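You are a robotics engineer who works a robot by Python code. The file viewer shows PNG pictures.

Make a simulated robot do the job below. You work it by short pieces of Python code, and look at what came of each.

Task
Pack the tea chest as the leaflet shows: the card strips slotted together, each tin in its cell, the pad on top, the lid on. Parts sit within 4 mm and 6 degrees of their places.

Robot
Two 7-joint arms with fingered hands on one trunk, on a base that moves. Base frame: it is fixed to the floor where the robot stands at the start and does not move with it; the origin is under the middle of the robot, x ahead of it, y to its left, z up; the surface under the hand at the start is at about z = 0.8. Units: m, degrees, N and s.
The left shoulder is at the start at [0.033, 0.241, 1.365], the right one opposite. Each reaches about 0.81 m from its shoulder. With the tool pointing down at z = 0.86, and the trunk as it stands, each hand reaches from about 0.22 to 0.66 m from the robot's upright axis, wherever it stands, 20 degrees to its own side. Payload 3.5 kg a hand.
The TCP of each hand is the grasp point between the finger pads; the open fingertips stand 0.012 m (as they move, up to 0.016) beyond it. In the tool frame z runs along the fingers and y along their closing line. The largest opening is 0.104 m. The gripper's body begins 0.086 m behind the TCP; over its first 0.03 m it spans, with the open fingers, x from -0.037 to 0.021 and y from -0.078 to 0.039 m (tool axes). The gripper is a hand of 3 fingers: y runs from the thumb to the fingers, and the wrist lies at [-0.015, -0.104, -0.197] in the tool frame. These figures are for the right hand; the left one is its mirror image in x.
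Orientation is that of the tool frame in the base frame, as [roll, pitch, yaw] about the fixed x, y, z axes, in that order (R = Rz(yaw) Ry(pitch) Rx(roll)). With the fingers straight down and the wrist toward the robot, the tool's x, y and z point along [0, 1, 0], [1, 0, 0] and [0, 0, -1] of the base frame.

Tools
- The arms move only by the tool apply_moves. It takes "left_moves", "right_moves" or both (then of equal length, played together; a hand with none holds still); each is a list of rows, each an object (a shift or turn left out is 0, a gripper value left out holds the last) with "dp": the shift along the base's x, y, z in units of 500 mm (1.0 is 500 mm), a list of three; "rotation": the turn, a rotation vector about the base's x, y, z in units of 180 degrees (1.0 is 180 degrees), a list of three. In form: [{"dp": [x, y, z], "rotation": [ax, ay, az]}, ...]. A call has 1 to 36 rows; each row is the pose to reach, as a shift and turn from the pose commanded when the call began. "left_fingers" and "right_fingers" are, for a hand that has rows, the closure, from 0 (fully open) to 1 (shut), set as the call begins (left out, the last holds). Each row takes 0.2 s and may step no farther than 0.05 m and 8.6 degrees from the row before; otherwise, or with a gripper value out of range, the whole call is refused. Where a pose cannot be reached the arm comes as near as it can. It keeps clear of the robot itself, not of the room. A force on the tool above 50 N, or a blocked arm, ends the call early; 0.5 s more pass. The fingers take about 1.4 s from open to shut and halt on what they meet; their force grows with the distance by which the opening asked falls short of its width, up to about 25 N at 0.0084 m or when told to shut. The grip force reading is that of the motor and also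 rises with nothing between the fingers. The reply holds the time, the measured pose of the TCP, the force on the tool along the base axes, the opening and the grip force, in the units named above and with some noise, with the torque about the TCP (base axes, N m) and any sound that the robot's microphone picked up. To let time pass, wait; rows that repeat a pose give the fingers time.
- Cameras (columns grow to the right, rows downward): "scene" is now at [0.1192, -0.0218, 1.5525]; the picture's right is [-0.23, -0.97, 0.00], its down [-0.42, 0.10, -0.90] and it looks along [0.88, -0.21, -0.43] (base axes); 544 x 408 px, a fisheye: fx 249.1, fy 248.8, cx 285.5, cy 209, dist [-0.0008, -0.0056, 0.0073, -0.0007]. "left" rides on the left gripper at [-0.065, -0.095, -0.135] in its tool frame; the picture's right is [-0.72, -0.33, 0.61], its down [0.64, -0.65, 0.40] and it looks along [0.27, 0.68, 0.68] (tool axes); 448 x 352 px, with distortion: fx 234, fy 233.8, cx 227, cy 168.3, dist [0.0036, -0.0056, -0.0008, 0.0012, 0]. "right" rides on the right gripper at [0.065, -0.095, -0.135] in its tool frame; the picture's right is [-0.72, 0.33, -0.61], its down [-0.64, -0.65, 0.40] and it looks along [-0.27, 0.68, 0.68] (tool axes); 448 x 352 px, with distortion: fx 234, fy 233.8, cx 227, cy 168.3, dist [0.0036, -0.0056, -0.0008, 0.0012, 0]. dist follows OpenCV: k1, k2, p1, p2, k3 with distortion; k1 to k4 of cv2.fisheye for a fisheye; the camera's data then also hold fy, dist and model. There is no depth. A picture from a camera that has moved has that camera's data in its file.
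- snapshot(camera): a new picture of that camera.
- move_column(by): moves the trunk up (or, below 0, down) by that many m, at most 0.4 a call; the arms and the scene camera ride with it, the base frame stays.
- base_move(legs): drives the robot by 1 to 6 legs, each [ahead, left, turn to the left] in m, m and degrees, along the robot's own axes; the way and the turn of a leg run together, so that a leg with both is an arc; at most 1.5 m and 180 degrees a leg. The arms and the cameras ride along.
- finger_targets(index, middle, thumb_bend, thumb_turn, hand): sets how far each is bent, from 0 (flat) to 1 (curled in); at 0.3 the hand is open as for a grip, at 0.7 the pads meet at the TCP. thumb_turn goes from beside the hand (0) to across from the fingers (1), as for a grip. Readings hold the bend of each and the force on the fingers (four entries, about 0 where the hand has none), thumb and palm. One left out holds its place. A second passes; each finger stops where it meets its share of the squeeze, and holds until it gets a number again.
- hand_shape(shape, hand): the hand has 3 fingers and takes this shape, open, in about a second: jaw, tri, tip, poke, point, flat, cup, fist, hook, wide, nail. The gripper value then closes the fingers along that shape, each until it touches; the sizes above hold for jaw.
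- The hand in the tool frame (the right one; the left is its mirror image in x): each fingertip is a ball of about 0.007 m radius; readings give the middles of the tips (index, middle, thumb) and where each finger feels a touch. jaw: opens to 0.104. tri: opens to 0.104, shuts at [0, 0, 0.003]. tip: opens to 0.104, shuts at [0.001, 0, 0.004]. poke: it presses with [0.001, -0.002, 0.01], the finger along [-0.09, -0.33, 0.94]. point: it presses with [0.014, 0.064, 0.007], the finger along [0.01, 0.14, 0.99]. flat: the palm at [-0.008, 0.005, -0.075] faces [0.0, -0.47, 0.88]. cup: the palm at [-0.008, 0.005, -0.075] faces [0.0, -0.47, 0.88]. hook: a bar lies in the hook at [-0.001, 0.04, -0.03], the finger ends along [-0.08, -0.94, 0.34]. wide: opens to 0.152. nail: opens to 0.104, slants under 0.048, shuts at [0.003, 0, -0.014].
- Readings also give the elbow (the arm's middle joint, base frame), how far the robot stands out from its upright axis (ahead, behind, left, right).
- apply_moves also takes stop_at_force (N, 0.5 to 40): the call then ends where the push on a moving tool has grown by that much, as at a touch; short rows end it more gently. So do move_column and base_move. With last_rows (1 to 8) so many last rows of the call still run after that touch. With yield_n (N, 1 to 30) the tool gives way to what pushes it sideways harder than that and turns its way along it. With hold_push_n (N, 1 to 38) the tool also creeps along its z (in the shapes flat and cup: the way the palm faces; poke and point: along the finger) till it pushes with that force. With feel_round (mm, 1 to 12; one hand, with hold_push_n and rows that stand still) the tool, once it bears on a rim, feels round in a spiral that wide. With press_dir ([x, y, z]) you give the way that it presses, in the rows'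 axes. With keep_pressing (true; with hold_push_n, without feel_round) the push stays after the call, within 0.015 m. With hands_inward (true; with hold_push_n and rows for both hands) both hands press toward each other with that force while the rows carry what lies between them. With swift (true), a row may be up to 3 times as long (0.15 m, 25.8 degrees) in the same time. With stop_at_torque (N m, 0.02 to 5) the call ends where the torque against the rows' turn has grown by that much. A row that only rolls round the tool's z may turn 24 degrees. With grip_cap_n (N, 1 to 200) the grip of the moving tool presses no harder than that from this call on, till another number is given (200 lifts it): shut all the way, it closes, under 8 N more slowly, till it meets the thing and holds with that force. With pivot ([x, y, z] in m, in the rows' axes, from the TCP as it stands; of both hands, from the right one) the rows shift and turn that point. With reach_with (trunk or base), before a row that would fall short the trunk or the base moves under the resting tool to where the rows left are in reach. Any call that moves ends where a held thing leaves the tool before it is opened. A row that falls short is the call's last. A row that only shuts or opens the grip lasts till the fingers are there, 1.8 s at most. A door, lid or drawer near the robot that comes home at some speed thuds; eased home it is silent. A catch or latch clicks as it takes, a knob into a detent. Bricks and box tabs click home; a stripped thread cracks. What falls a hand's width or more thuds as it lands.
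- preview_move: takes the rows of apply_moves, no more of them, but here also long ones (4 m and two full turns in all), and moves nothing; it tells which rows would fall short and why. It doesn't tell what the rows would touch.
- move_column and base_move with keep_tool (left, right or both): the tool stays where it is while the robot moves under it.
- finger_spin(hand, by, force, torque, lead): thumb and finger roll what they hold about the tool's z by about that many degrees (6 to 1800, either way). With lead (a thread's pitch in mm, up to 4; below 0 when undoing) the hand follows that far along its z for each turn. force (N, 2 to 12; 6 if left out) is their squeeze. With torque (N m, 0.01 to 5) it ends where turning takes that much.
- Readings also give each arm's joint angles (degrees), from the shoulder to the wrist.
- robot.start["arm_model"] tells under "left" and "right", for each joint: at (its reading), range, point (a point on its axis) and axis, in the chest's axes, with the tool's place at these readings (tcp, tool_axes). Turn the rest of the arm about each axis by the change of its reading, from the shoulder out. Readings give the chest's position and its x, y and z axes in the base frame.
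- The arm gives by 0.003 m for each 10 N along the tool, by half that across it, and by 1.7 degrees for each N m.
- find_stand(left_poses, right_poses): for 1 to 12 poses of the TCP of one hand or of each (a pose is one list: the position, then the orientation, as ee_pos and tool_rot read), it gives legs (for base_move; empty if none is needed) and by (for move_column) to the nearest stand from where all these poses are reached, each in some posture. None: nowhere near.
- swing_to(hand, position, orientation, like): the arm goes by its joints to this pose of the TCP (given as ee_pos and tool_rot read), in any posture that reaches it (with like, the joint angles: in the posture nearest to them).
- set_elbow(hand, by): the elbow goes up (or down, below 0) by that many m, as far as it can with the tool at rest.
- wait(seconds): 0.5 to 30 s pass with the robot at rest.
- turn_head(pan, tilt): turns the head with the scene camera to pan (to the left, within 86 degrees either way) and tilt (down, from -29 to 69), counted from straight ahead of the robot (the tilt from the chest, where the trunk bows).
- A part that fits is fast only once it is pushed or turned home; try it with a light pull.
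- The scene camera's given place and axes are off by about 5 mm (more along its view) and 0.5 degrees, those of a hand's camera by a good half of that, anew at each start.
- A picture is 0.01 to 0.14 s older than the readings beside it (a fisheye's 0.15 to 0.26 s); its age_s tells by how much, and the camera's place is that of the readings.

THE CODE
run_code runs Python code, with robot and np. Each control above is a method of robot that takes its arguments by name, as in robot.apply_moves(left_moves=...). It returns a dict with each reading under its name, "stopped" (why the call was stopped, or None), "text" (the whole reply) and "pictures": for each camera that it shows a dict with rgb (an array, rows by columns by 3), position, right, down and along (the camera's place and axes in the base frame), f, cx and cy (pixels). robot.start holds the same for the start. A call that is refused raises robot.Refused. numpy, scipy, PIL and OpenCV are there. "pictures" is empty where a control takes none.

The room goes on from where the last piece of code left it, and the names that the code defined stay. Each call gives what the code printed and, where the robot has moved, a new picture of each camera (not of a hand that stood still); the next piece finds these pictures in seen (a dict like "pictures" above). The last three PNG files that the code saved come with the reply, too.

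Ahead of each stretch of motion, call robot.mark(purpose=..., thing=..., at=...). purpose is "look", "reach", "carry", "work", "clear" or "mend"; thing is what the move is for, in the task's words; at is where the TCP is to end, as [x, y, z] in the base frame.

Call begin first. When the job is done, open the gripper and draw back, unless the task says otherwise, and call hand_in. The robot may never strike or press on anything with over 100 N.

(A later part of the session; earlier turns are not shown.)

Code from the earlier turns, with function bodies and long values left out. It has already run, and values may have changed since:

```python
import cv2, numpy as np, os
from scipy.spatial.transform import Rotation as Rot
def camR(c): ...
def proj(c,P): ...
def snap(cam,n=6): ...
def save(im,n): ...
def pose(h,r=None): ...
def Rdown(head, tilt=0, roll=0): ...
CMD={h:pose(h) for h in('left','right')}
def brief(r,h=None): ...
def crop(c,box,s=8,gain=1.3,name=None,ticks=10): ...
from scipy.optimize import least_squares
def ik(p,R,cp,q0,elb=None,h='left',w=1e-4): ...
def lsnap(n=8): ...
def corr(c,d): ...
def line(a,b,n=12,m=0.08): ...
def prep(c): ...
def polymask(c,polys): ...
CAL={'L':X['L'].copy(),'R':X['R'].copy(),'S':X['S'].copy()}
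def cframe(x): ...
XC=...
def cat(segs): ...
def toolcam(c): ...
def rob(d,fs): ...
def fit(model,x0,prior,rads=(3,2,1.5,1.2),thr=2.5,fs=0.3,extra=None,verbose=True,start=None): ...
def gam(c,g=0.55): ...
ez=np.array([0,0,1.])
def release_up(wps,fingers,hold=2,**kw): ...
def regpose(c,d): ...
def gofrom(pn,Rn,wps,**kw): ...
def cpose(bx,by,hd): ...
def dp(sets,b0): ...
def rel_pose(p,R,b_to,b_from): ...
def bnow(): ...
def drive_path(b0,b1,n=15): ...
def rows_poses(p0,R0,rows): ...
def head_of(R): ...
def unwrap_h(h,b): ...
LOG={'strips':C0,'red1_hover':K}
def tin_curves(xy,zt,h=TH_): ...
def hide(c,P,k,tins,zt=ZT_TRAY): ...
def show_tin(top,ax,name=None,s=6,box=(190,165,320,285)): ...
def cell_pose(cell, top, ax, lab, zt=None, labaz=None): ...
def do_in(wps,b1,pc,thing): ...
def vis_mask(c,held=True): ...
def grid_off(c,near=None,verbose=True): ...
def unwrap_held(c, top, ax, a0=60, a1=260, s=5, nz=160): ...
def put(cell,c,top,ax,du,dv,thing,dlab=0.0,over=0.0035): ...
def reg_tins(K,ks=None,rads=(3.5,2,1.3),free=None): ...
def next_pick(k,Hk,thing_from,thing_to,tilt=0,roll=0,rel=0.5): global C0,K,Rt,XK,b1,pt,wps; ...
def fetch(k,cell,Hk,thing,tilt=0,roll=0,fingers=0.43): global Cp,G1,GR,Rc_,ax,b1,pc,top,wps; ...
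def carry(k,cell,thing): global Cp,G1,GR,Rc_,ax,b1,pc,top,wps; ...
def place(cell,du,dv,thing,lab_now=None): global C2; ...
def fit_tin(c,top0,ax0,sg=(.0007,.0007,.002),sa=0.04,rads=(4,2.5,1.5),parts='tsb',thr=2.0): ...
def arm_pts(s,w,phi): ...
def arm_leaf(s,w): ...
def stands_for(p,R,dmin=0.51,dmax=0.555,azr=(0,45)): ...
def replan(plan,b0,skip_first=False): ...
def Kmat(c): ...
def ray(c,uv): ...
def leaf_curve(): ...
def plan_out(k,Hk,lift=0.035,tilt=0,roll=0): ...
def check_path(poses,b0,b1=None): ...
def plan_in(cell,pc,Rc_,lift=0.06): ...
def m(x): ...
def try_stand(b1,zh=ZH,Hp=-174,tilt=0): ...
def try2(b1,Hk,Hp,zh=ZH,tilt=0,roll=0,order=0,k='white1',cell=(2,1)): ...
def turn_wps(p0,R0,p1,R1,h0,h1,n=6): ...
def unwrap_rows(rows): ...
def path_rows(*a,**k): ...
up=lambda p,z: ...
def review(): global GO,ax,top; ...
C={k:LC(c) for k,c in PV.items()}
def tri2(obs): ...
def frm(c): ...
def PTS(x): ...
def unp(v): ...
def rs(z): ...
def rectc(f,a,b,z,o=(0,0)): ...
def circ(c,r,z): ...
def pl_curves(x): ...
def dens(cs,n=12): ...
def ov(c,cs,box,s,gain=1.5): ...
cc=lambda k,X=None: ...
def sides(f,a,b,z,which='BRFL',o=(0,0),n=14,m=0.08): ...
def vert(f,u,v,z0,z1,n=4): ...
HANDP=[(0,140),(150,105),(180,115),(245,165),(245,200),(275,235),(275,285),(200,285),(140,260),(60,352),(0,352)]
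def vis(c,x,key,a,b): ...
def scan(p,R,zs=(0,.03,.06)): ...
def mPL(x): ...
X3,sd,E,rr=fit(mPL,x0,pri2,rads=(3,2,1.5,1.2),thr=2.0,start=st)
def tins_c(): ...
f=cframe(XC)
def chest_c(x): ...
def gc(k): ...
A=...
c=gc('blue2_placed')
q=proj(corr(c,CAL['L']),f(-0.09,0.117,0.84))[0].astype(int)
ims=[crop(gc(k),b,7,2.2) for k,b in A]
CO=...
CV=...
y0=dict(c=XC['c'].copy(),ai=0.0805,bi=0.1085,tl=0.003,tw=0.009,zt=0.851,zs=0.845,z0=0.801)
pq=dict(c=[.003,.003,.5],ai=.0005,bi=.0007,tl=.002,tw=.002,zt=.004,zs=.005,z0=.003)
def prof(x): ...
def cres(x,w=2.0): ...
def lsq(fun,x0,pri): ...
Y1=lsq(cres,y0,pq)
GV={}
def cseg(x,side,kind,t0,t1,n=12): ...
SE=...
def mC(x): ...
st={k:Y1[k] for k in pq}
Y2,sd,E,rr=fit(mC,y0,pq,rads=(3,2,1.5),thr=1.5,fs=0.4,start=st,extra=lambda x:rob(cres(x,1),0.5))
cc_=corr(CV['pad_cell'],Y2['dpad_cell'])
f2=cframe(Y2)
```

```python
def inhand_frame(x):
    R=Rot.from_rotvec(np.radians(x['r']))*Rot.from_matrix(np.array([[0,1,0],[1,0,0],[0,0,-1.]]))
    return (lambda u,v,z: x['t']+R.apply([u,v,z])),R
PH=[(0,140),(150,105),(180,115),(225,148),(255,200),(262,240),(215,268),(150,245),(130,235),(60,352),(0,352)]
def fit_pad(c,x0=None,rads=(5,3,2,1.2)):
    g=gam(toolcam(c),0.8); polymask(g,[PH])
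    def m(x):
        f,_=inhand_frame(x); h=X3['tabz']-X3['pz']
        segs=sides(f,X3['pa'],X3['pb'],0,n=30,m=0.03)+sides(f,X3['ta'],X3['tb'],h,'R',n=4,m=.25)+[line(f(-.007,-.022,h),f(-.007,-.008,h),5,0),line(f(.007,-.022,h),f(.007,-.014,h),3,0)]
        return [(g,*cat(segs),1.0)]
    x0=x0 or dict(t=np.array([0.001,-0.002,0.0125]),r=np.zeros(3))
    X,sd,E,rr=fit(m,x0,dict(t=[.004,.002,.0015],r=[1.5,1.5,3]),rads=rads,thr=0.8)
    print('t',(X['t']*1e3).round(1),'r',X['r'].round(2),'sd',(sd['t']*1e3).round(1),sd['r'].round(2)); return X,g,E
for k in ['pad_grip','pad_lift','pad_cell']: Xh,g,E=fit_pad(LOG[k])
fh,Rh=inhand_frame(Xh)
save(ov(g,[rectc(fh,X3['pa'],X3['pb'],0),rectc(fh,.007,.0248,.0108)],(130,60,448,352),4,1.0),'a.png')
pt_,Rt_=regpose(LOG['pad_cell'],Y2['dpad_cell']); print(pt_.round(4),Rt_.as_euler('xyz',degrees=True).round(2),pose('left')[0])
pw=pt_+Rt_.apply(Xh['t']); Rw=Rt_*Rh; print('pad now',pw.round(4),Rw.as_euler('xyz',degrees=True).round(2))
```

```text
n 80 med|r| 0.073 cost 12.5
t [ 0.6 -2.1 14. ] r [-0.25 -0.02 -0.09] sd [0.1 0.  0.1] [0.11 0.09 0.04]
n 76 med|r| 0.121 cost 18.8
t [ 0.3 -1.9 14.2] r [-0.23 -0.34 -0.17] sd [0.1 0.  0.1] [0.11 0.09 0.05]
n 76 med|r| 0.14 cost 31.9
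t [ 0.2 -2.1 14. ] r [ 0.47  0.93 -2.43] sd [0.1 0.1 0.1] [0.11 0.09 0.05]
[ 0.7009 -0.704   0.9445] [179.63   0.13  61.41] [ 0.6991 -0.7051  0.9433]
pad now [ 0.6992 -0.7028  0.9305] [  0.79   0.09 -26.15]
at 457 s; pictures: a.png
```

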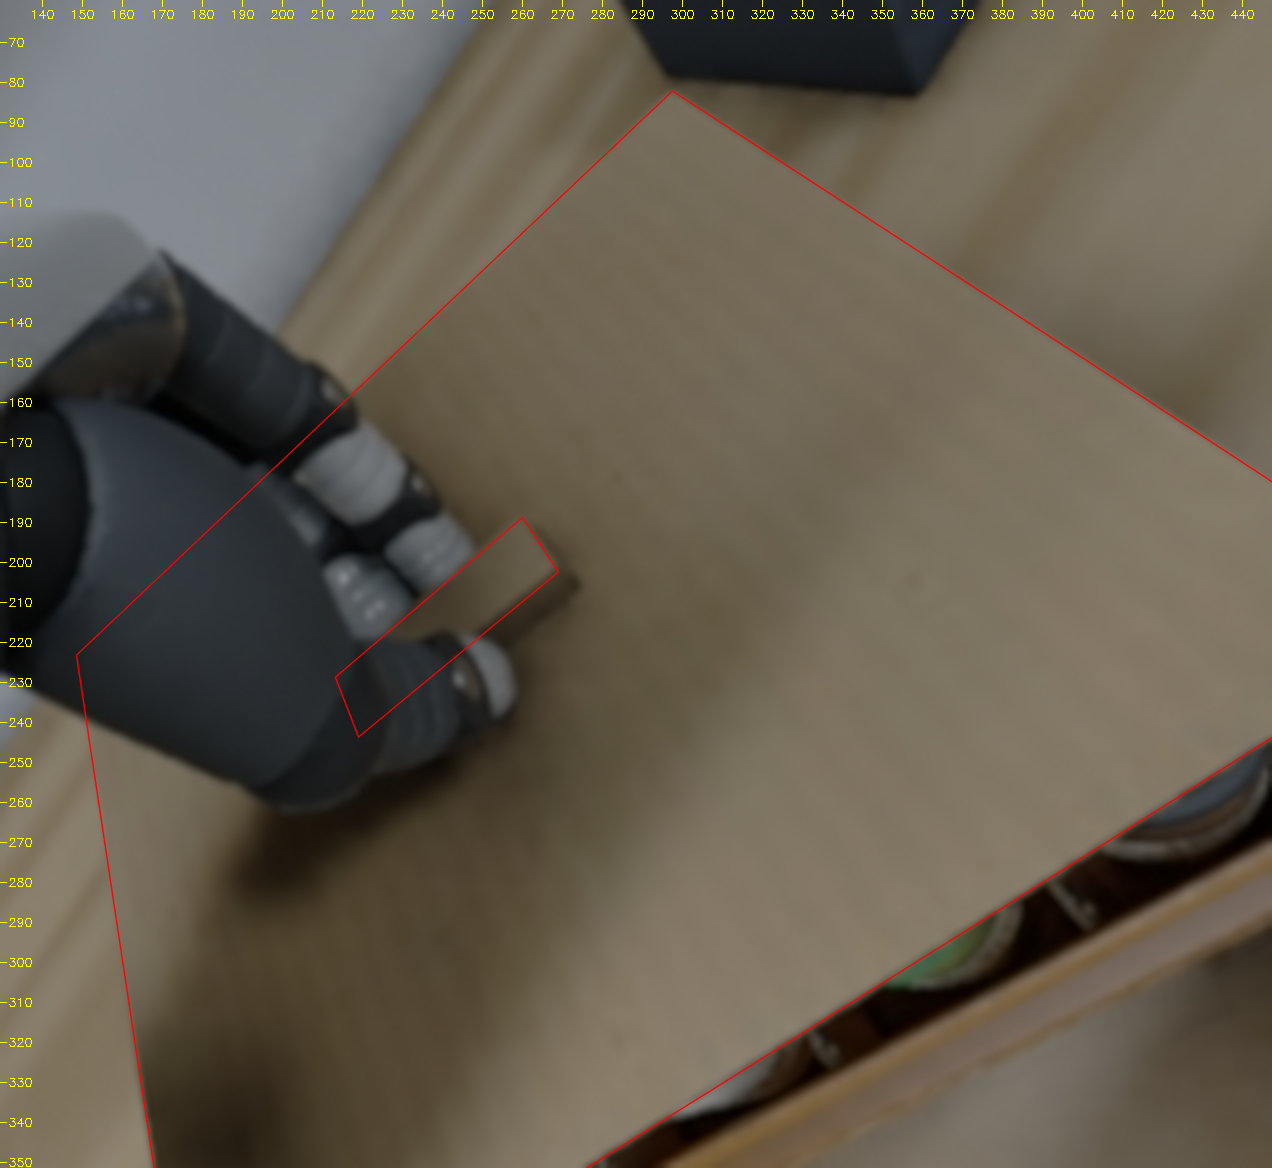

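```python
f2=cframe(Y2); Rtar=Rot.from_euler('z',Y2['c'][2],degrees=True)
Rt=Rtar*Rh.inv(); ptar=f2(0,0.001,0.884)-Rt.apply(Xh['t']); print(ptar.round(4),Rt.as_euler('xyz',degrees=True).round(2))
o=check_path([(ptar,Rt),(ptar-ez*0.012,Rt)],bnow())
robot.mark(purpose='carry',thing='pad',at=(ptar-ez*0.009).tolist())
r=gofrom(pt_,Rt_,[(ptar+ez*0.02,Rt),(ptar,Rt)],vmax=0.012,blend=1.0); brief(r,'left'); print(r['left_finger forces'])
c=LOG['pad_near']=prep(lsnap(12)); Xh,g,E=fit_pad(c,Xh); fh,Rh=inhand_frame(Xh)
CV['pad_near']=corr(c,CAL['L']); cc_=corr(CV['pad_near'],Y2['dpad_cell'])
save(np.vstack([crop(cc_,(230,220,448,352),5,2.0),ov(cc_,chest_c(Y2)+[np.array([f2(-0.0804,v,0.8494),f2(-0.06,v,0.8494)]) for v in(0,-.055)],(230,220,448,352),5,2.0)]),'a.png')
```

```text
[ 0.7042 -0.7044  0.898 ] [179.51   0.92  59.01]
{'cam': 0.082, 'wrist': 0.102, 'arm': 0.078, 'tcp': 0.246, 'wall': 0.316, 'elbow': 0.738, 'reach': 0.102}
left p [0.7036, -0.7056, 0.8952] rot [179.3, 0.7, 59.0] F [-1.2, 0.8, -0.4] T [-0.01, -0.01, 0.0] w 0.0087 gf 10.0 elb [0.6074, -0.3576, 1.0489] q [61.2, 39.8, -45.2, 82.3, 26.7, -83.4, 60.4]
t 458.7 base [0.1102, -0.2802, -65.1] chest [0.1365, -0.3296, 1.1807] stopped None
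[5.9, 4.2, 0.0, 0.0, 10.4, 0.0]
n 78 med|r| 0.13 cost 39.4
t [ 0.3 -2.2 14. ] r [ 0.38  1.07 -1.83] sd [0.1 0.1 0.1] [0.1  0.09 0.05]
at 459 s; pictures: scene, left, a.png
```

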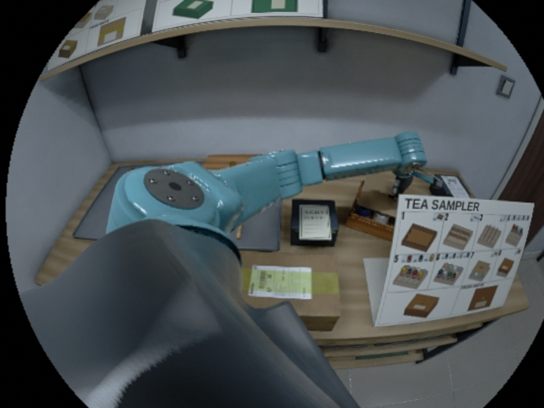

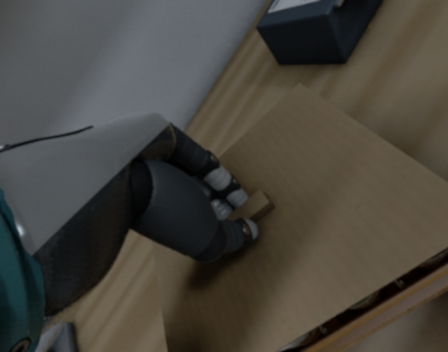

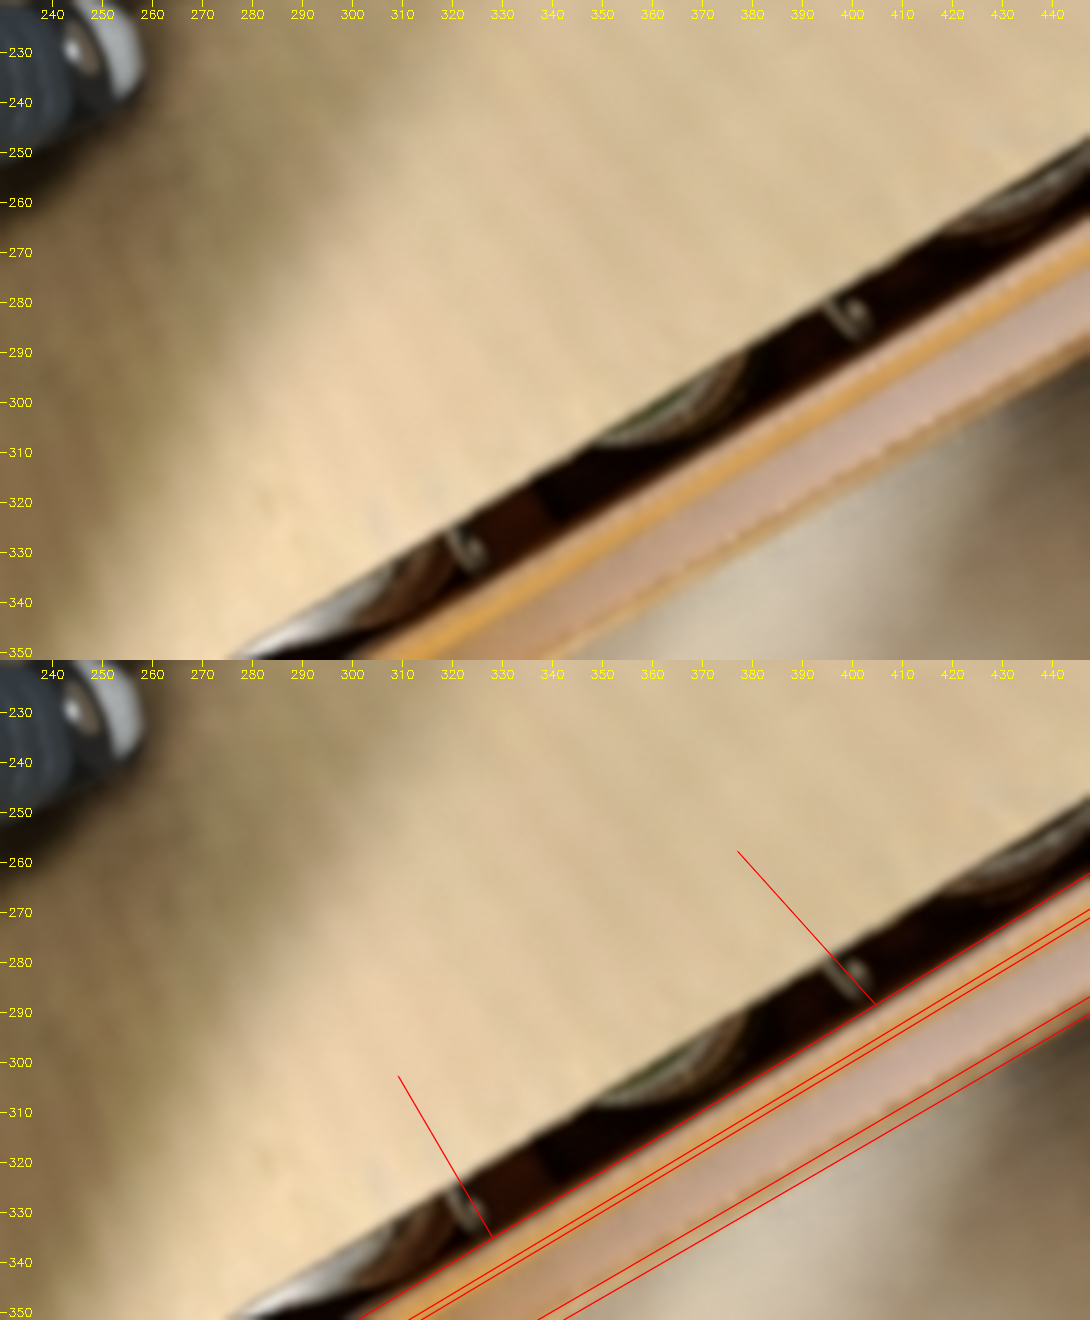

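```python
pt_,Rt_=regpose(LOG['pad_near'],Y2['dpad_cell']); pw=pt_+Rt_.apply(Xh['t']); Rw=Rt_*Rh
U2=f2(1,0,0)-f2(0,0,0); V2=f2(0,1,0)-f2(0,0,0); d=pw-f2(0,0,0)
print('pad u,v,z mm',(1e3*np.array([d@U2,d@V2,pw[2]])).round(1),Rw.as_euler('xyz',degrees=True).round(2),Y2['c'][2])
Rt=Rtar*Rh.inv(); ptar=f2(0,0.0005,pw[2])-Rt.apply(Xh['t']); print((ptar-pt_).round(4))
r=gofrom(pt_,Rt_,[(ptar-ez*0.003,Rt),(ptar-ez*0.013,Rt)],vmax=0.0015,wmax=0.5,ease=False,blend=0,stop_at_force=2.0); brief(r,'left'); print(r['left_finger forces'])
c=LOG['pad_placed']=prep(lsnap(12)); Xh,g,E=fit_pad(c,Xh); fh,Rh=inhand_frame(Xh)
CV['pad_placed']=corr(c,CAL['L']); cc_=corr(CV['pad_placed'],Y2['dpad_cell'])
pt_,Rt_=regpose(c,Y2['dpad_cell']); pw=pt_+Rt_.apply(Xh['t']); Rw=Rt_*Rh; d=pw-f2(0,0,0)
print('pad u,v,z mm',(1e3*np.array([d@U2,d@V2,pw[2]])).round(1),Rw.as_euler('xyz',degrees=True).round(2),Y2['c'][2])
save(ov(cc_,chest_c(Y2)+[np.array([f2(-0.0804,v,0.8494),f2(-0.06,v,0.8494)]) for v in(0,-.055)],(230,220,448,352),5,2.0),'a.png')
```

```text
pad u,v,z mm [  0.9  -1.3 884.4] [  0.35  -0.25 -29.16] -28.55642502960997
[ 0.0002  0.0021 -0.    ]
NOTE: time_s: 461.1
left_ee_pos: [0.7029, -0.703, 0.8874]
left_tool_rot: [179.4, 1.3, 59.4]
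left_ft_force: [0.0, -0.4, -0.6]
left_torque: [-0.01, -0.03, -0.02]
left_grip_width: 0.0087
left_finger_force: 10.0
left_shape: jaw
left_bend: [0.68, 0.69, 0.65, 1.0]
left_finger forces: [6.0, 4.3, 0.0, 0.0, 10.5, 0.1]
left_fingertips: [[-0.006, 0.0105, 0.0044], [0.0104, 0.0097, 0.0036], [0.0, -0.014, 0.0031]]
le
left p [0.7029, -0.703, 0.8874] rot [179.4, 1.3, 59.4] F [0.0, -0.4, -0.6] T [-0.01, -0.03, -0.02] w 0.0087 gf 10.0 elb [0.6082, -0.3552, 1.0401] q [59.9, 39.9, -44.9, 82.4, 26.2, -82.3, 61.4]
t 461.1 base [0.1102, -0.2802, -65.1] chest [0.1364, -0.3296, 1.1807] stopped stopped in row 10 (left hand): the force on the tool changed by as much as was asked; the commanded pose now lies on the row's line, as far along as the tool got
[6.0, 4.3, 0.0, 0.0, 10.5, 0.1]
n 79 med|r| 0.184 cost 37.4
t [ 0.4 -2.3 13.7] r [ 0.3   1.42 -1.92] sd [0.1 0.1 0.1] [0.1  0.09 0.05]
pad u,v,z mm [ -0.4   0.9 873.6] [ -0.03  -0.37 -28.53] -28.55642502960997
at 461 s; pictures: scene, left, a.png
```

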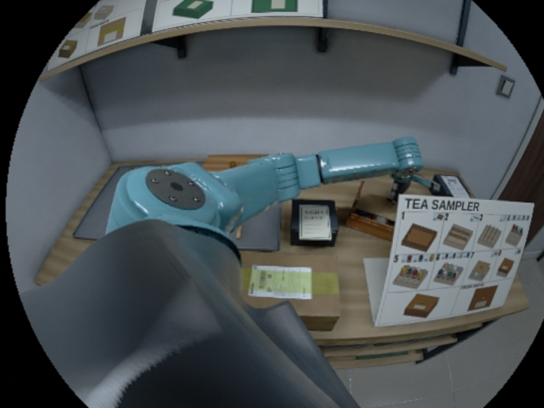

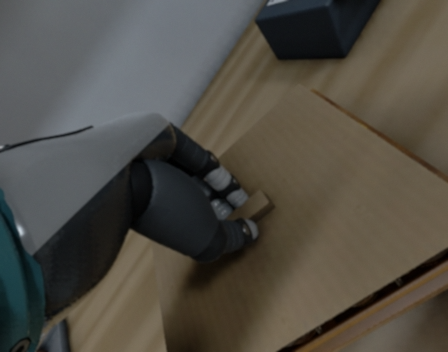

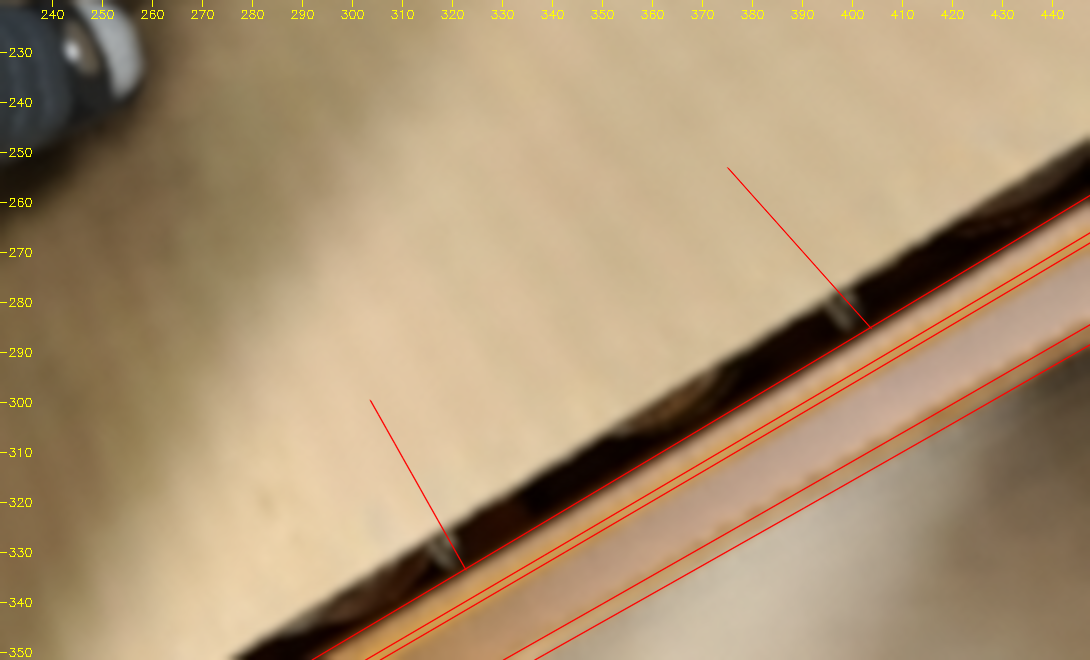

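```python
save(np.vstack([crop(cc_,(295,75,448,190),6,2.0),ov(cc_,chest_c(Y2)[3:4],(295,75,448,190),6,2.0)]),'a.png')
SE['pad_placed']=[('F','i',-.085,.0),('F','s',-.085,-.01),('R','s',-.05,.08)]
g=gam(CV['pad_placed'],0.6); GV['pad_placed']=g
Z,sd,E,rr=fit(lambda x:[(corr(g,x['d']),*cat([cseg(Y2,*s,n=20) for s in SE['pad_placed']]),0.7)],dict(d=np.zeros(6)),dict(d=[.0012]*3+[.002]*3),rads=(2.5,1.5),thr=1.5,fs=0.4,start=dict(d=Y2['dpad_cell']))
pt_,Rt_=regpose(LOG['pad_placed'],Z['d']); pw=pt_+Rt_.apply(Xh['t']); Rw=Rt_*Rh; d=pw-f2(0,0,0); print((Z['d']*1e3).round(1))
print('pad u,v,z mm',(1e3*np.array([d@U2,d@V2,pw[2]])).round(1),Rw.as_euler('xyz',degrees=True).round(2))
```

```text
n 53 med|r| 0.453 cost 40.3
[-4.  -1.2 -1.8 -2.4  0.1  0.5]
pad u,v,z mm [ -0.5   2.6 876.7] [  0.04  -0.27 -28.62]
at 461 s; pictures: a.png
```

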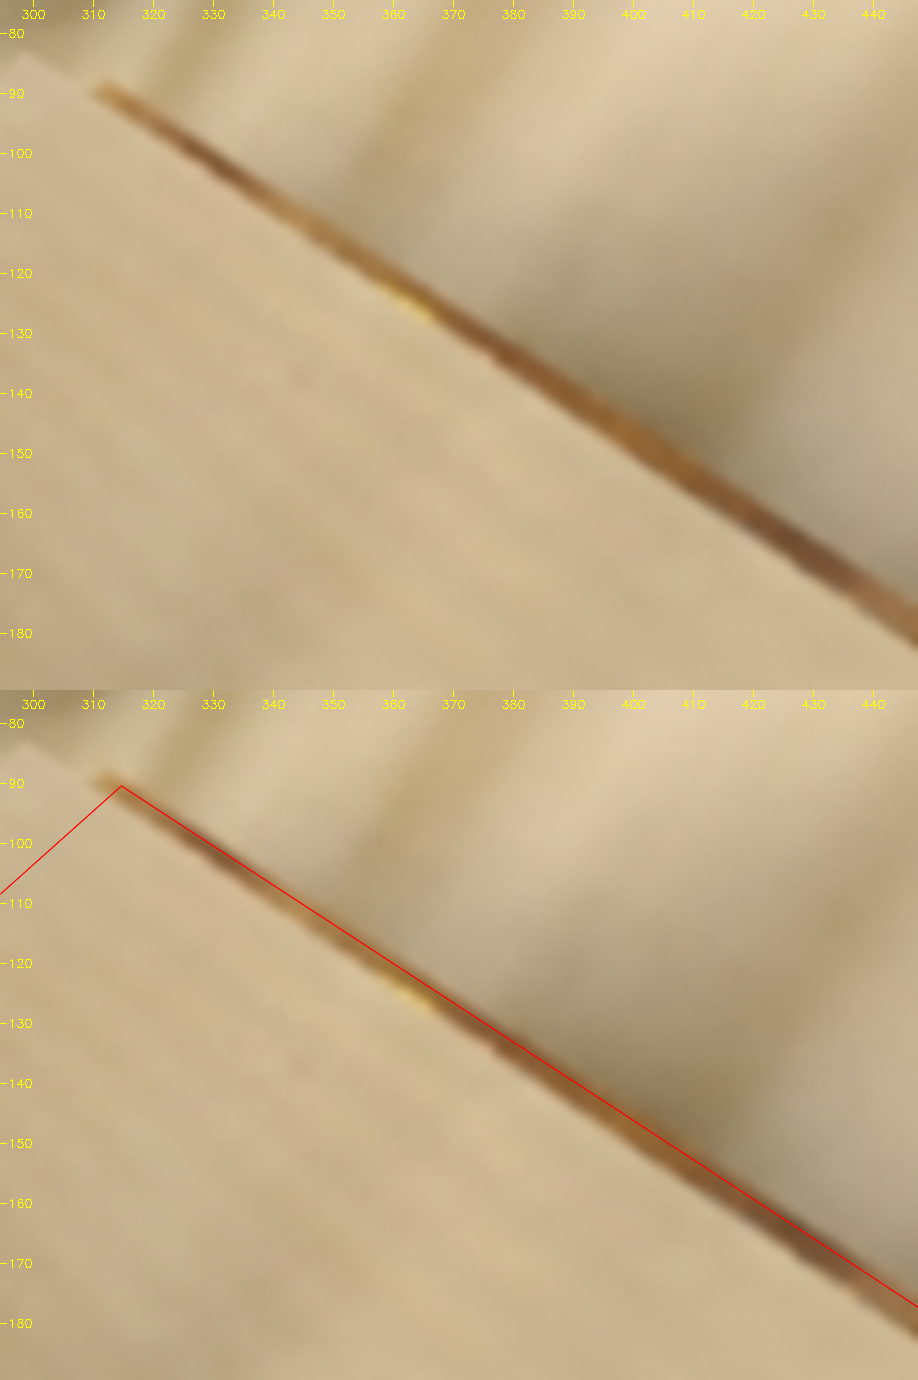

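```python
def simcam(p,R):
    tc=toolcam(LOG['pad_cell']); c=dict(tc); c['position']=p+R.apply(tc['position'])
    for k in('right','down','along'): c[k]=R.apply(tc[k])
    return c
ims=[]
for hl in (-62,-75,-88):
    for zb in (0.90,0.86):
        R=Rdown(hl); p=f2(0,0,zb+0.046+0.016); c=simcam(p,R); im=(LOG['pad_lift']['rgb']*0.6).astype(np.uint8).copy()
        def dr(cs,col):
            for P in dens(cs):
                q=proj(c,P)
                for i in range(len(q)-1):
                    if np.isfinite(q[i:i+2]).all() and np.abs(q[i:i+2]).max()<3000: cv2.line(im,tuple(q[i].astype(int)),tuple(q[i+1].astype(int)),col,1,cv2.LINE_AA)
        dr([rectc(f2,.0896,.1177,zb),rectc(f2,.0896,.1177,zb+.046),rectc(f2,.0233,.0558,zb+.046,(-.049,0))],(255,255,0)); dr([rectc(f2,.0896,.1177,.845),rectc(f2,.0896,.1177,.803)],(255,0,0))
        cv2.putText(im,'%d %.2f'%(hl,zb),(20,30),0,0.7,(0,255,0),2); ims.append(im)
save(np.vstack([np.hstack(ims[0::2]),np.hstack(ims[1::2])]),'a.png')
```

```text
at 461 s; pictures: a.png
```

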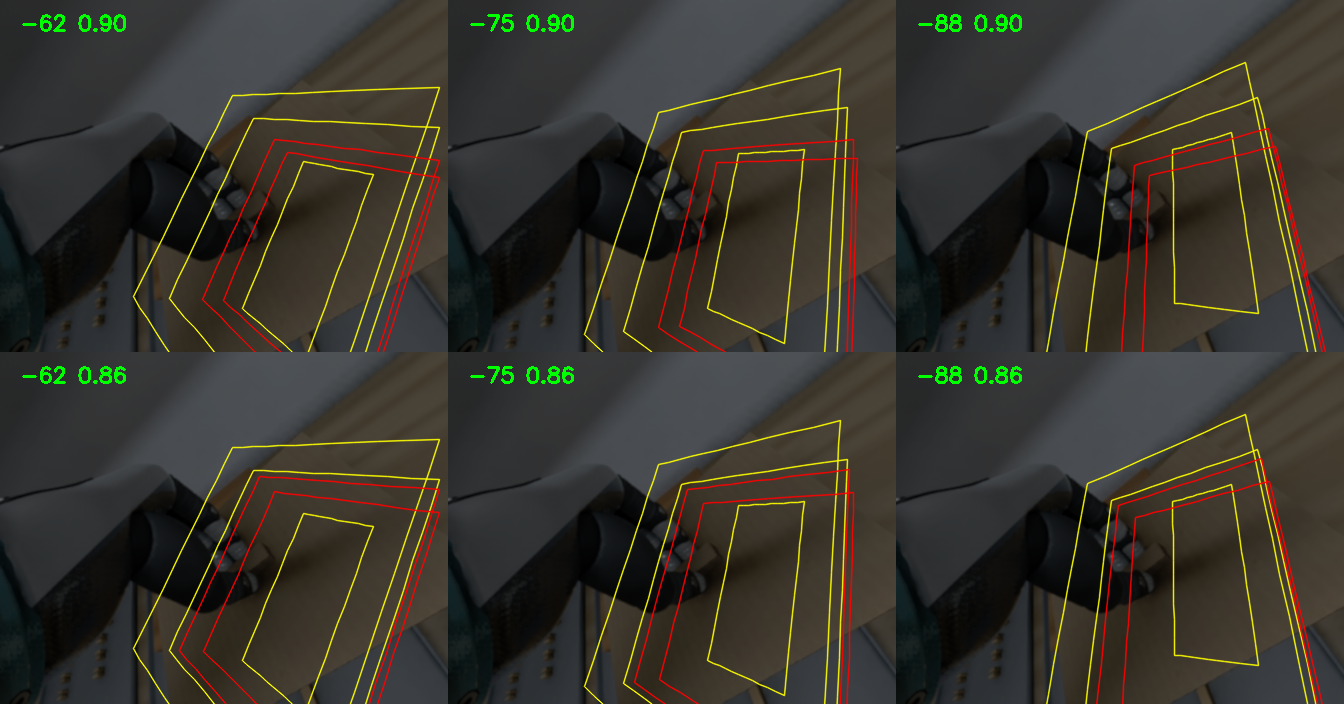

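```python
C['pl']=corr(LOG['pad_low'],CAL['L'])
Z,sd,E,rr=fit(lambda x:[(corr(polymask(gam(C['pl'],0.8),[PH]),x['d']),*cat(sides(frm(X3['l']),(X3['lu'][0]-X3['lu'][1])/2,X3['lv'],X3['lz'],o=(X3['lu'].mean(),0),n=8,m=.15)+sides(frm(X3['l']),X3['la'],X3['lb'],X3['lz'],'BR')+sides(frm(X3['l']),X3['la'],X3['lb'],X3['tz'],'F')+sides(frm(X3['p']),X3['pa'],X3['pb'],X3['pz'])),1.0)],dict(d=np.zeros(6)),dict(d=[.0015]*3+[.003]*3),rads=(3,2,1.5),thr=1.5)
X3['dpl']=Z['d']
kc=[circ(X3['l'],0.011,0.8706),circ(X3['l'],0.011,0.8586),circ(X3['l'],0.006,X3['lz'])]
ims=[];ims2=[]
for k in ['w1b','y1','ph','pl']:
    c=corr(C[k],X3['d'+k]); q=proj(c,np.r_[X3['l'][:2],0.862])[0].round().astype(int); b=(q[0]-18,q[1]-18,q[0]+18,q[1]+18)
    ims.append(ov(c,kc,b,9,2.0)); ims2.append(crop(c,b,9,2.0))
save(np.vstack([np.hstack(ims2),np.hstack(ims)]),'a.png')
```

```text
n 83 med|r| 0.099 cost 17.5
at 461 s; pictures: a.png
```

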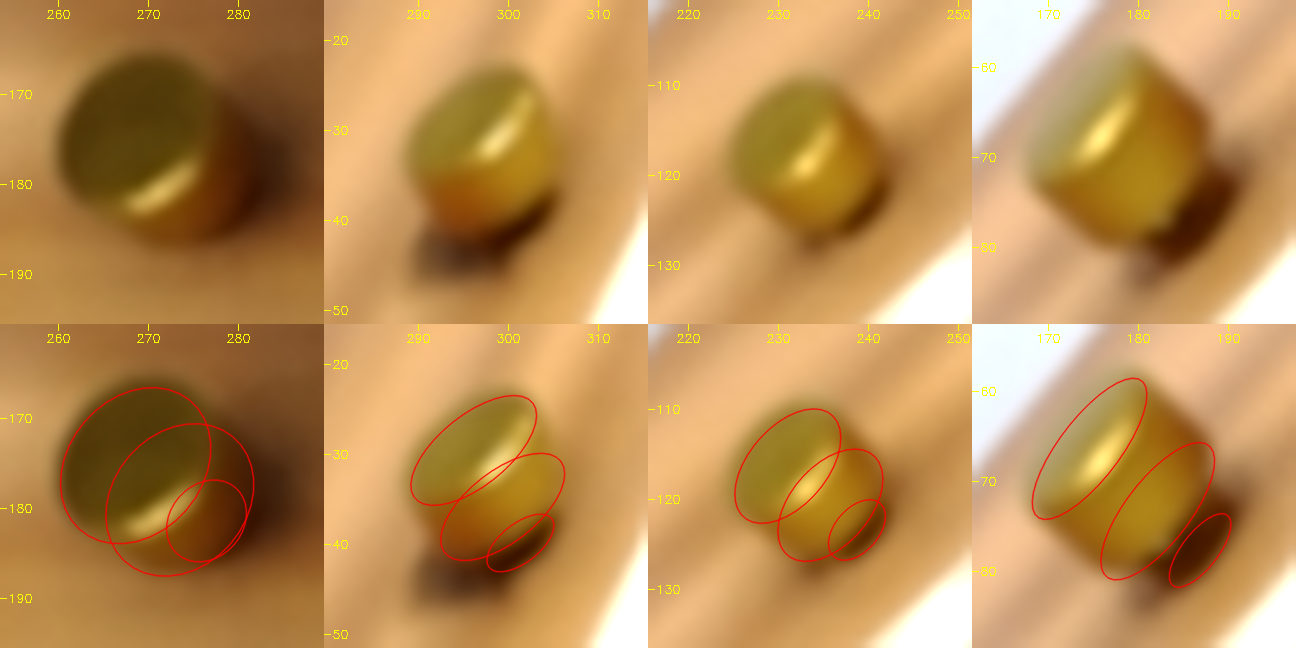

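```python
HL=-80.; HC=Y2['c'][2]
pL=np.array([*X3['l'][:2],0.866]); RL=Rdown(HL-HC+X3['l'][2]); pLc=np.array([*Y2['c'][:2],0.906]); RLc=Rdown(HL)
sets=[('lidpick',0,stands_for(pL,RL,0.45,0.555,(0,42))),('lidplace',0,stands_for(pLc,RLc,0.45,0.53,(8,42)))]
sol=dp([(a,b,c[:,:3]) for a,b,c in sets],bnow()); 
for s_,(n,_,c),(p,R) in zip(sol,sets,[(pL,RL),(pLc,RLc)]):
    j=np.abs(c[:,:3]-s_).sum(1).argmin(); print(n,c[j].round(3)); check_path([(p+ez*z,R) for z in(0,.03,.06)],tuple(s_))
    for el in (1.03,1.06):
        q,e1,e2,pts=ik(p,R,cpose(*s_),np.array([45,50,-25,95,45,-80,30.]),elb=el); print('   ',q.round(0),round(e1,4),round(e2,2),pts[3].round(3))
bC,bD=[tuple(s_) for s_ in sol]; b0=bnow()
p,R=CMD['left']; ph=np.r_[pL[:2],0.945]; pr,Rr=rel_pose(ph,RL,bC,b0); print(pr.round(3),head_of(Rr))
p1=p+ez*0.03; p2=p+ez*0.05
wps=[(p1,R),(p2,R)]+turn_wps(p2,R,pr,Rr,unwrap_h(head_of(R),b0),unwrap_h(head_of(Rr),b0))
rows=path_rows(p,R,wps,vmax=0.03,wmax=7.5,blend=1.0); P=rows_poses(p,R,rows); o=check_path(P,b0,bC); print(np.array([a for a,b in P]).round(3))
print(np.array([rel_pose(pr,Rr,b0,b)[0] for b in drive_path(b0,bC,6)]).round(3))
t=robot.preview_move(left_moves=path_rows(p,R,wps+[rel_pose(pL,RL,bC,b0)],vmax=0.045,wmax=8.3,ease=False))['text']; print(t[:200])
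```

```text
lidpick [  0.12   -0.24  -42.5     0.552  41.239]
{'cam': 0.492, 'wrist': 0.571, 'arm': 0.489, 'tcp': 0.55, 'wall': 0.141, 'elbow': 0.484, 'reach': 0.031}
    [ 51.  43.   4.  49.  53. -74. -45.] 0.0 0.0 [ 0.601 -0.074  1.036]
    [ 53.  52. -18.  49.  72. -65. -40.] 0.0 0.0 [ 0.607 -0.045  1.059]
lidplace [  0.117  -0.27  -57.5     0.528   8.057]
{'cam': 0.099, 'wrist': 0.178, 'arm': 0.143, 'tcp': 0.212, 'wall': 0.318, 'elbow': 0.696, 'reach': 0.055}
    [ 63.  21. -23.  62.  41. -73. -13.] 0.0 0.0 [ 0.576 -0.357  1.033]
    [ 68.  29. -41.  62.  55. -66.  -6.] 0.0 0.0 [ 0.601 -0.34   1.059]
[ 0.858 -0.568  0.945] -78.92806264518372
base margin to bench 0.03  {'cam': 0.074, 'wrist': 0.103, 'arm': 0.078, 'tcp': 0.234, 'wall': 0.136, 'elbow': 0.482, 'reach': 0.042}
[[ 0.703 -0.703  0.899]
 [ 0.703 -0.703  0.921]
 [ 0.713 -0.696  0.937]
 [ 0.735 -0.679  0.939]
 [ 0.756 -0.662  0.94 ]
 [ 0.778 -0.644  0.941]
 [ 0.799 -0.626  0.942]
 [ 0.819 -0.607  0.943]
 [ 0.839 -0.587  0.944]
 [ 0.852 -0.574  0.945]
 [ 0.858 -0.568  0.945]]
[[ 0.858 -0.568  0.945]
 [ 0.881 -0.501  0.945]
 [ 0.9   -0.432  0.945]
 [ 0.912 -0.361  0.945]
 [ 0.919 -0.29   0.945]
 [ 0.921 -0.219  0.945]]
every row is in reach
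left fingertips at the last pose, as now bent (base frame): [[0.854, -0.579, 0.862], [0.871, -0.575, 0.862], [0.856, -0.554, 0.863]]
at 461 s; pictures: scene
```

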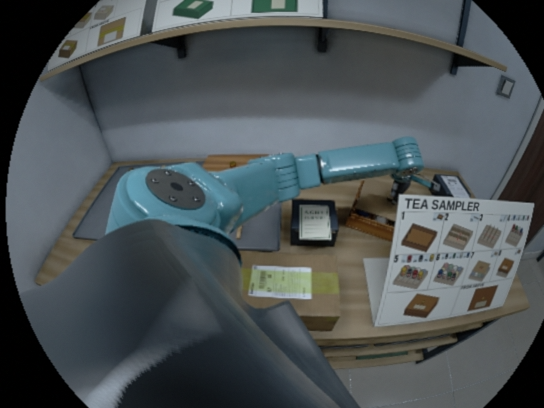

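```python
robot.mark(purpose='clear',thing='pad',at=pr.tolist())
r=release_up(wps,0.74,hold=2,vmax=0.03,wmax=7.5,blend=1.0); brief(r,'left')
assert not r['stopped']
LOG['lid_before']=prep(lsnap(12)); S47=snap('scene',16)
save(crop(LOG['lid_before'],(0,0,448,352),3,1.3,ticks=50),'a.png'); save(crop(S47,(330,140,480,260),8,1.3),'b.png')
```

```text
left p [0.8571, -0.5684, 0.9447] rot [-179.9, 0.2, 11.2] F [0.0, 0.0, 0.1] T [0.01, -0.02, -0.01] w 0.0279 gf 0.0 elb [0.6534, -0.2714, 1.1033] q [61.3, 60.3, -29.5, 57.1, 78.6, -69.6, -30.8]
t 464.9 base [0.1102, -0.2802, -65.1] chest [0.1365, -0.3296, 1.1807] stopped None
at 465 s; pictures: scene, left, a.png, b.png
```

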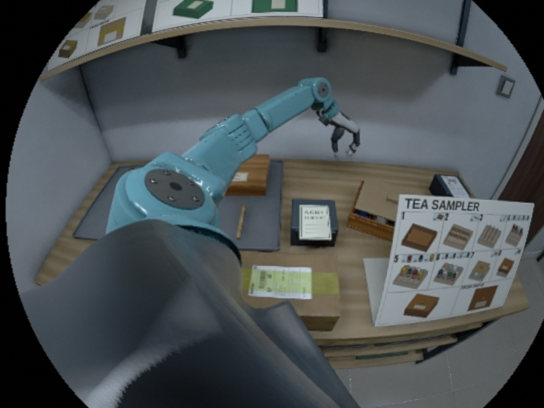

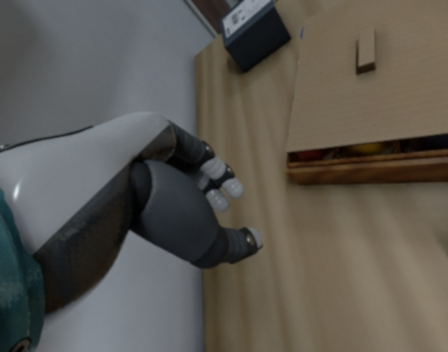

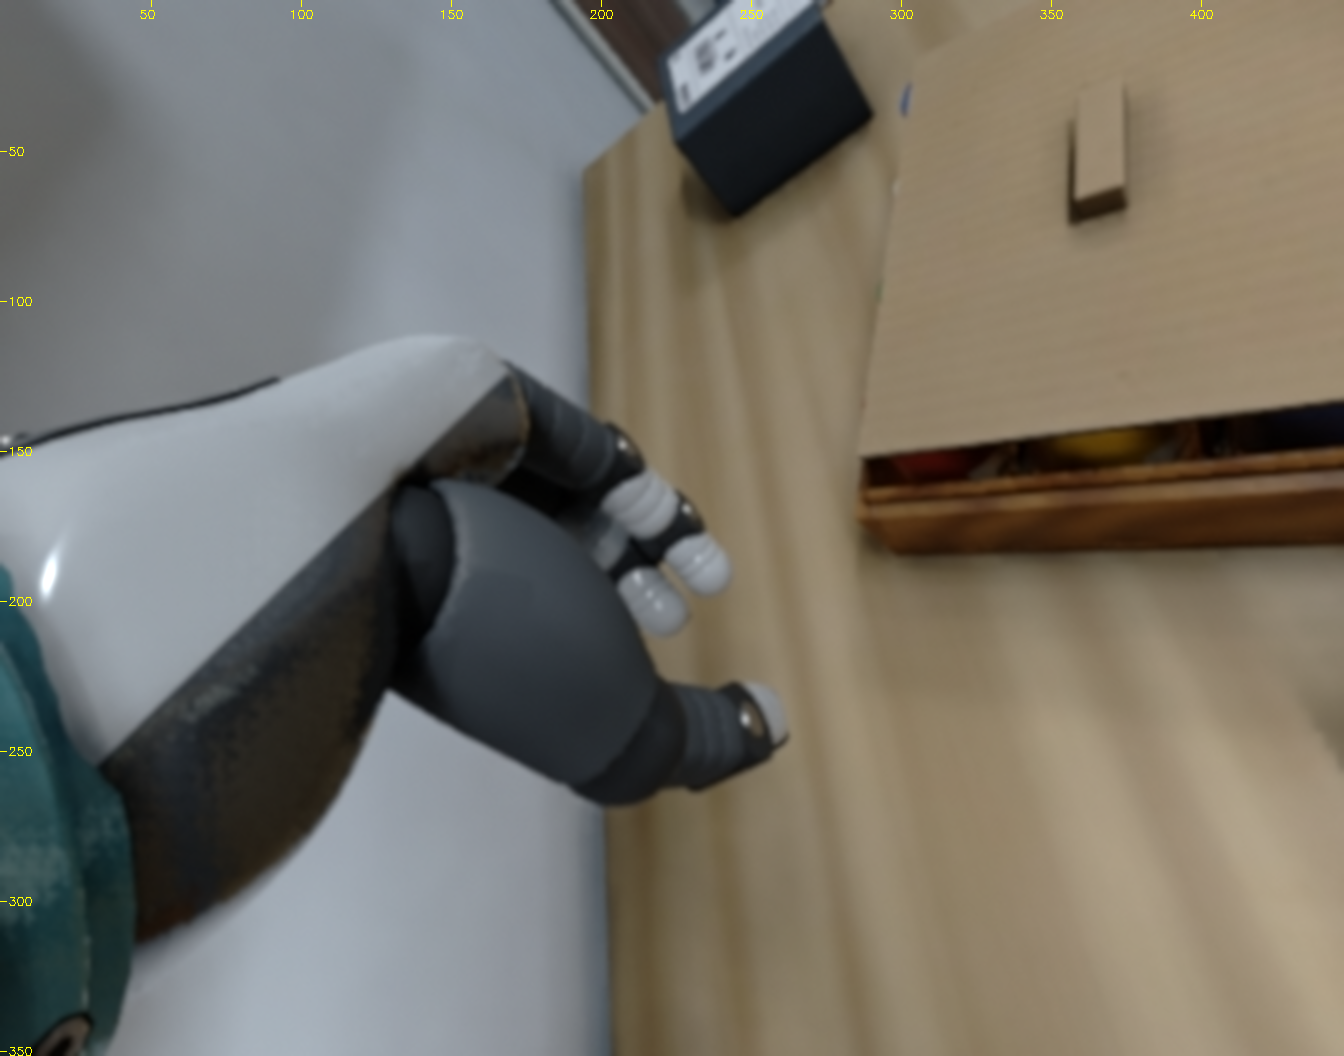

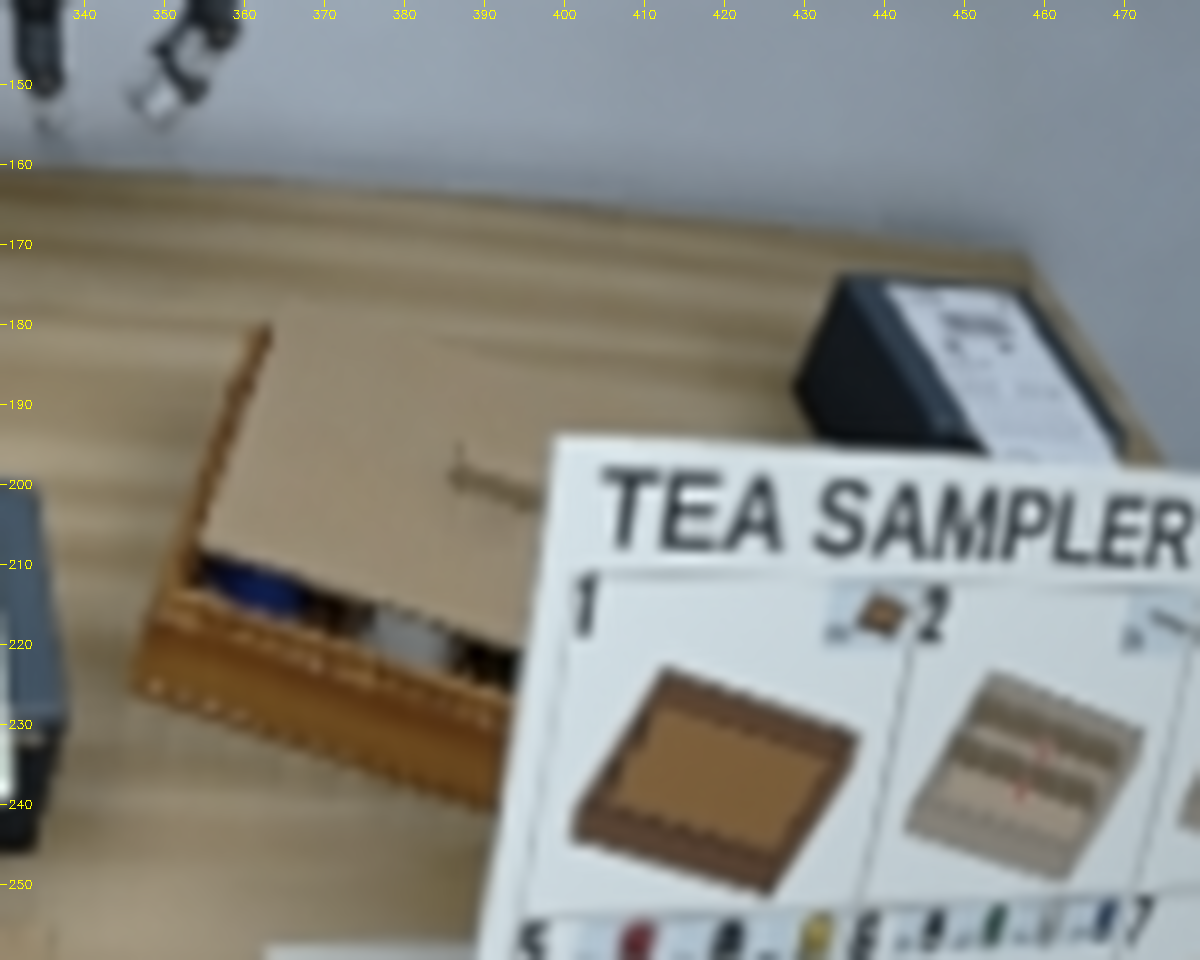

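```python
CV['lid_before']=corr(LOG['lid_before'],CAL['L']); g=gam(CV['lid_before'],0.6); polymask(g,[HANDP]); GV['lid_before']=g
def mLB(x):
    c=corr(g,x['d']); fp=frm(x['p'])
    segs=[cseg(Y2,'L','b',-.08,.085,20),cseg(Y2,'L','s',-.08,.085,20),vert(f2,Y2['ai']+Y2['tw'],Y2['bi']+Y2['tw'],0.803,0.843,8)]
    segs+=sides(fp,X3['pa'],X3['pb'],x['z'],'LBR',n=24)+sides(fp,.007,.0248,x['z']+.0108,'LBF',n=6,m=.2)+sides(fp,.007,.0248,x['z'],'L',n=4,m=.2)
    return [(c,*cat(segs),0.8)]
Z,sd,E,rr=fit(mLB,dict(d=np.zeros(6),p=Y2['c'].copy(),z=0.874),dict(d=[.0015]*3+[.003]*3,p=[.004,.004,2],z=.0007),rads=(4,2.5,1.5),thr=1.0,fs=0.4)
d=np.r_[Z['p'][:2],0]-f2(0,0,0); print((Z['d']*1e3).round(1),'pad u,v',(1e3*np.array([d@U2,d@V2])).round(1),'yaw',round(Z['p'][2]-Y2['c'][2],2),Z['z'],sd['p'])
c=corr(CV['lid_before'],Z['d']); fp=frm(Z['p'])
save(ov(c,chest_c(Y2)+[rectc(fp,X3['pa'],X3['pb'],Z['z']),rectc(fp,.007,.0248,Z['z']+.0108)],(270,0,448,200),6,1.8),'a.png')
save(np.hstack([crop(c,(275,135,335,195),10,2.2),ov(c,chest_c(Y2),(275,135,335,195),10,2.2)]),'b.png')
```

```text
n 112 med|r| 0.18 cost 34.3
[ 1.7  0.5  0.   2.  -1.3 -2.7] pad u,v [-2.6  1.4] yaw -0.13 0.8735009318084329 [0.0003 0.0004 0.1408]
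at 465 s; pictures: a.png, b.png
```

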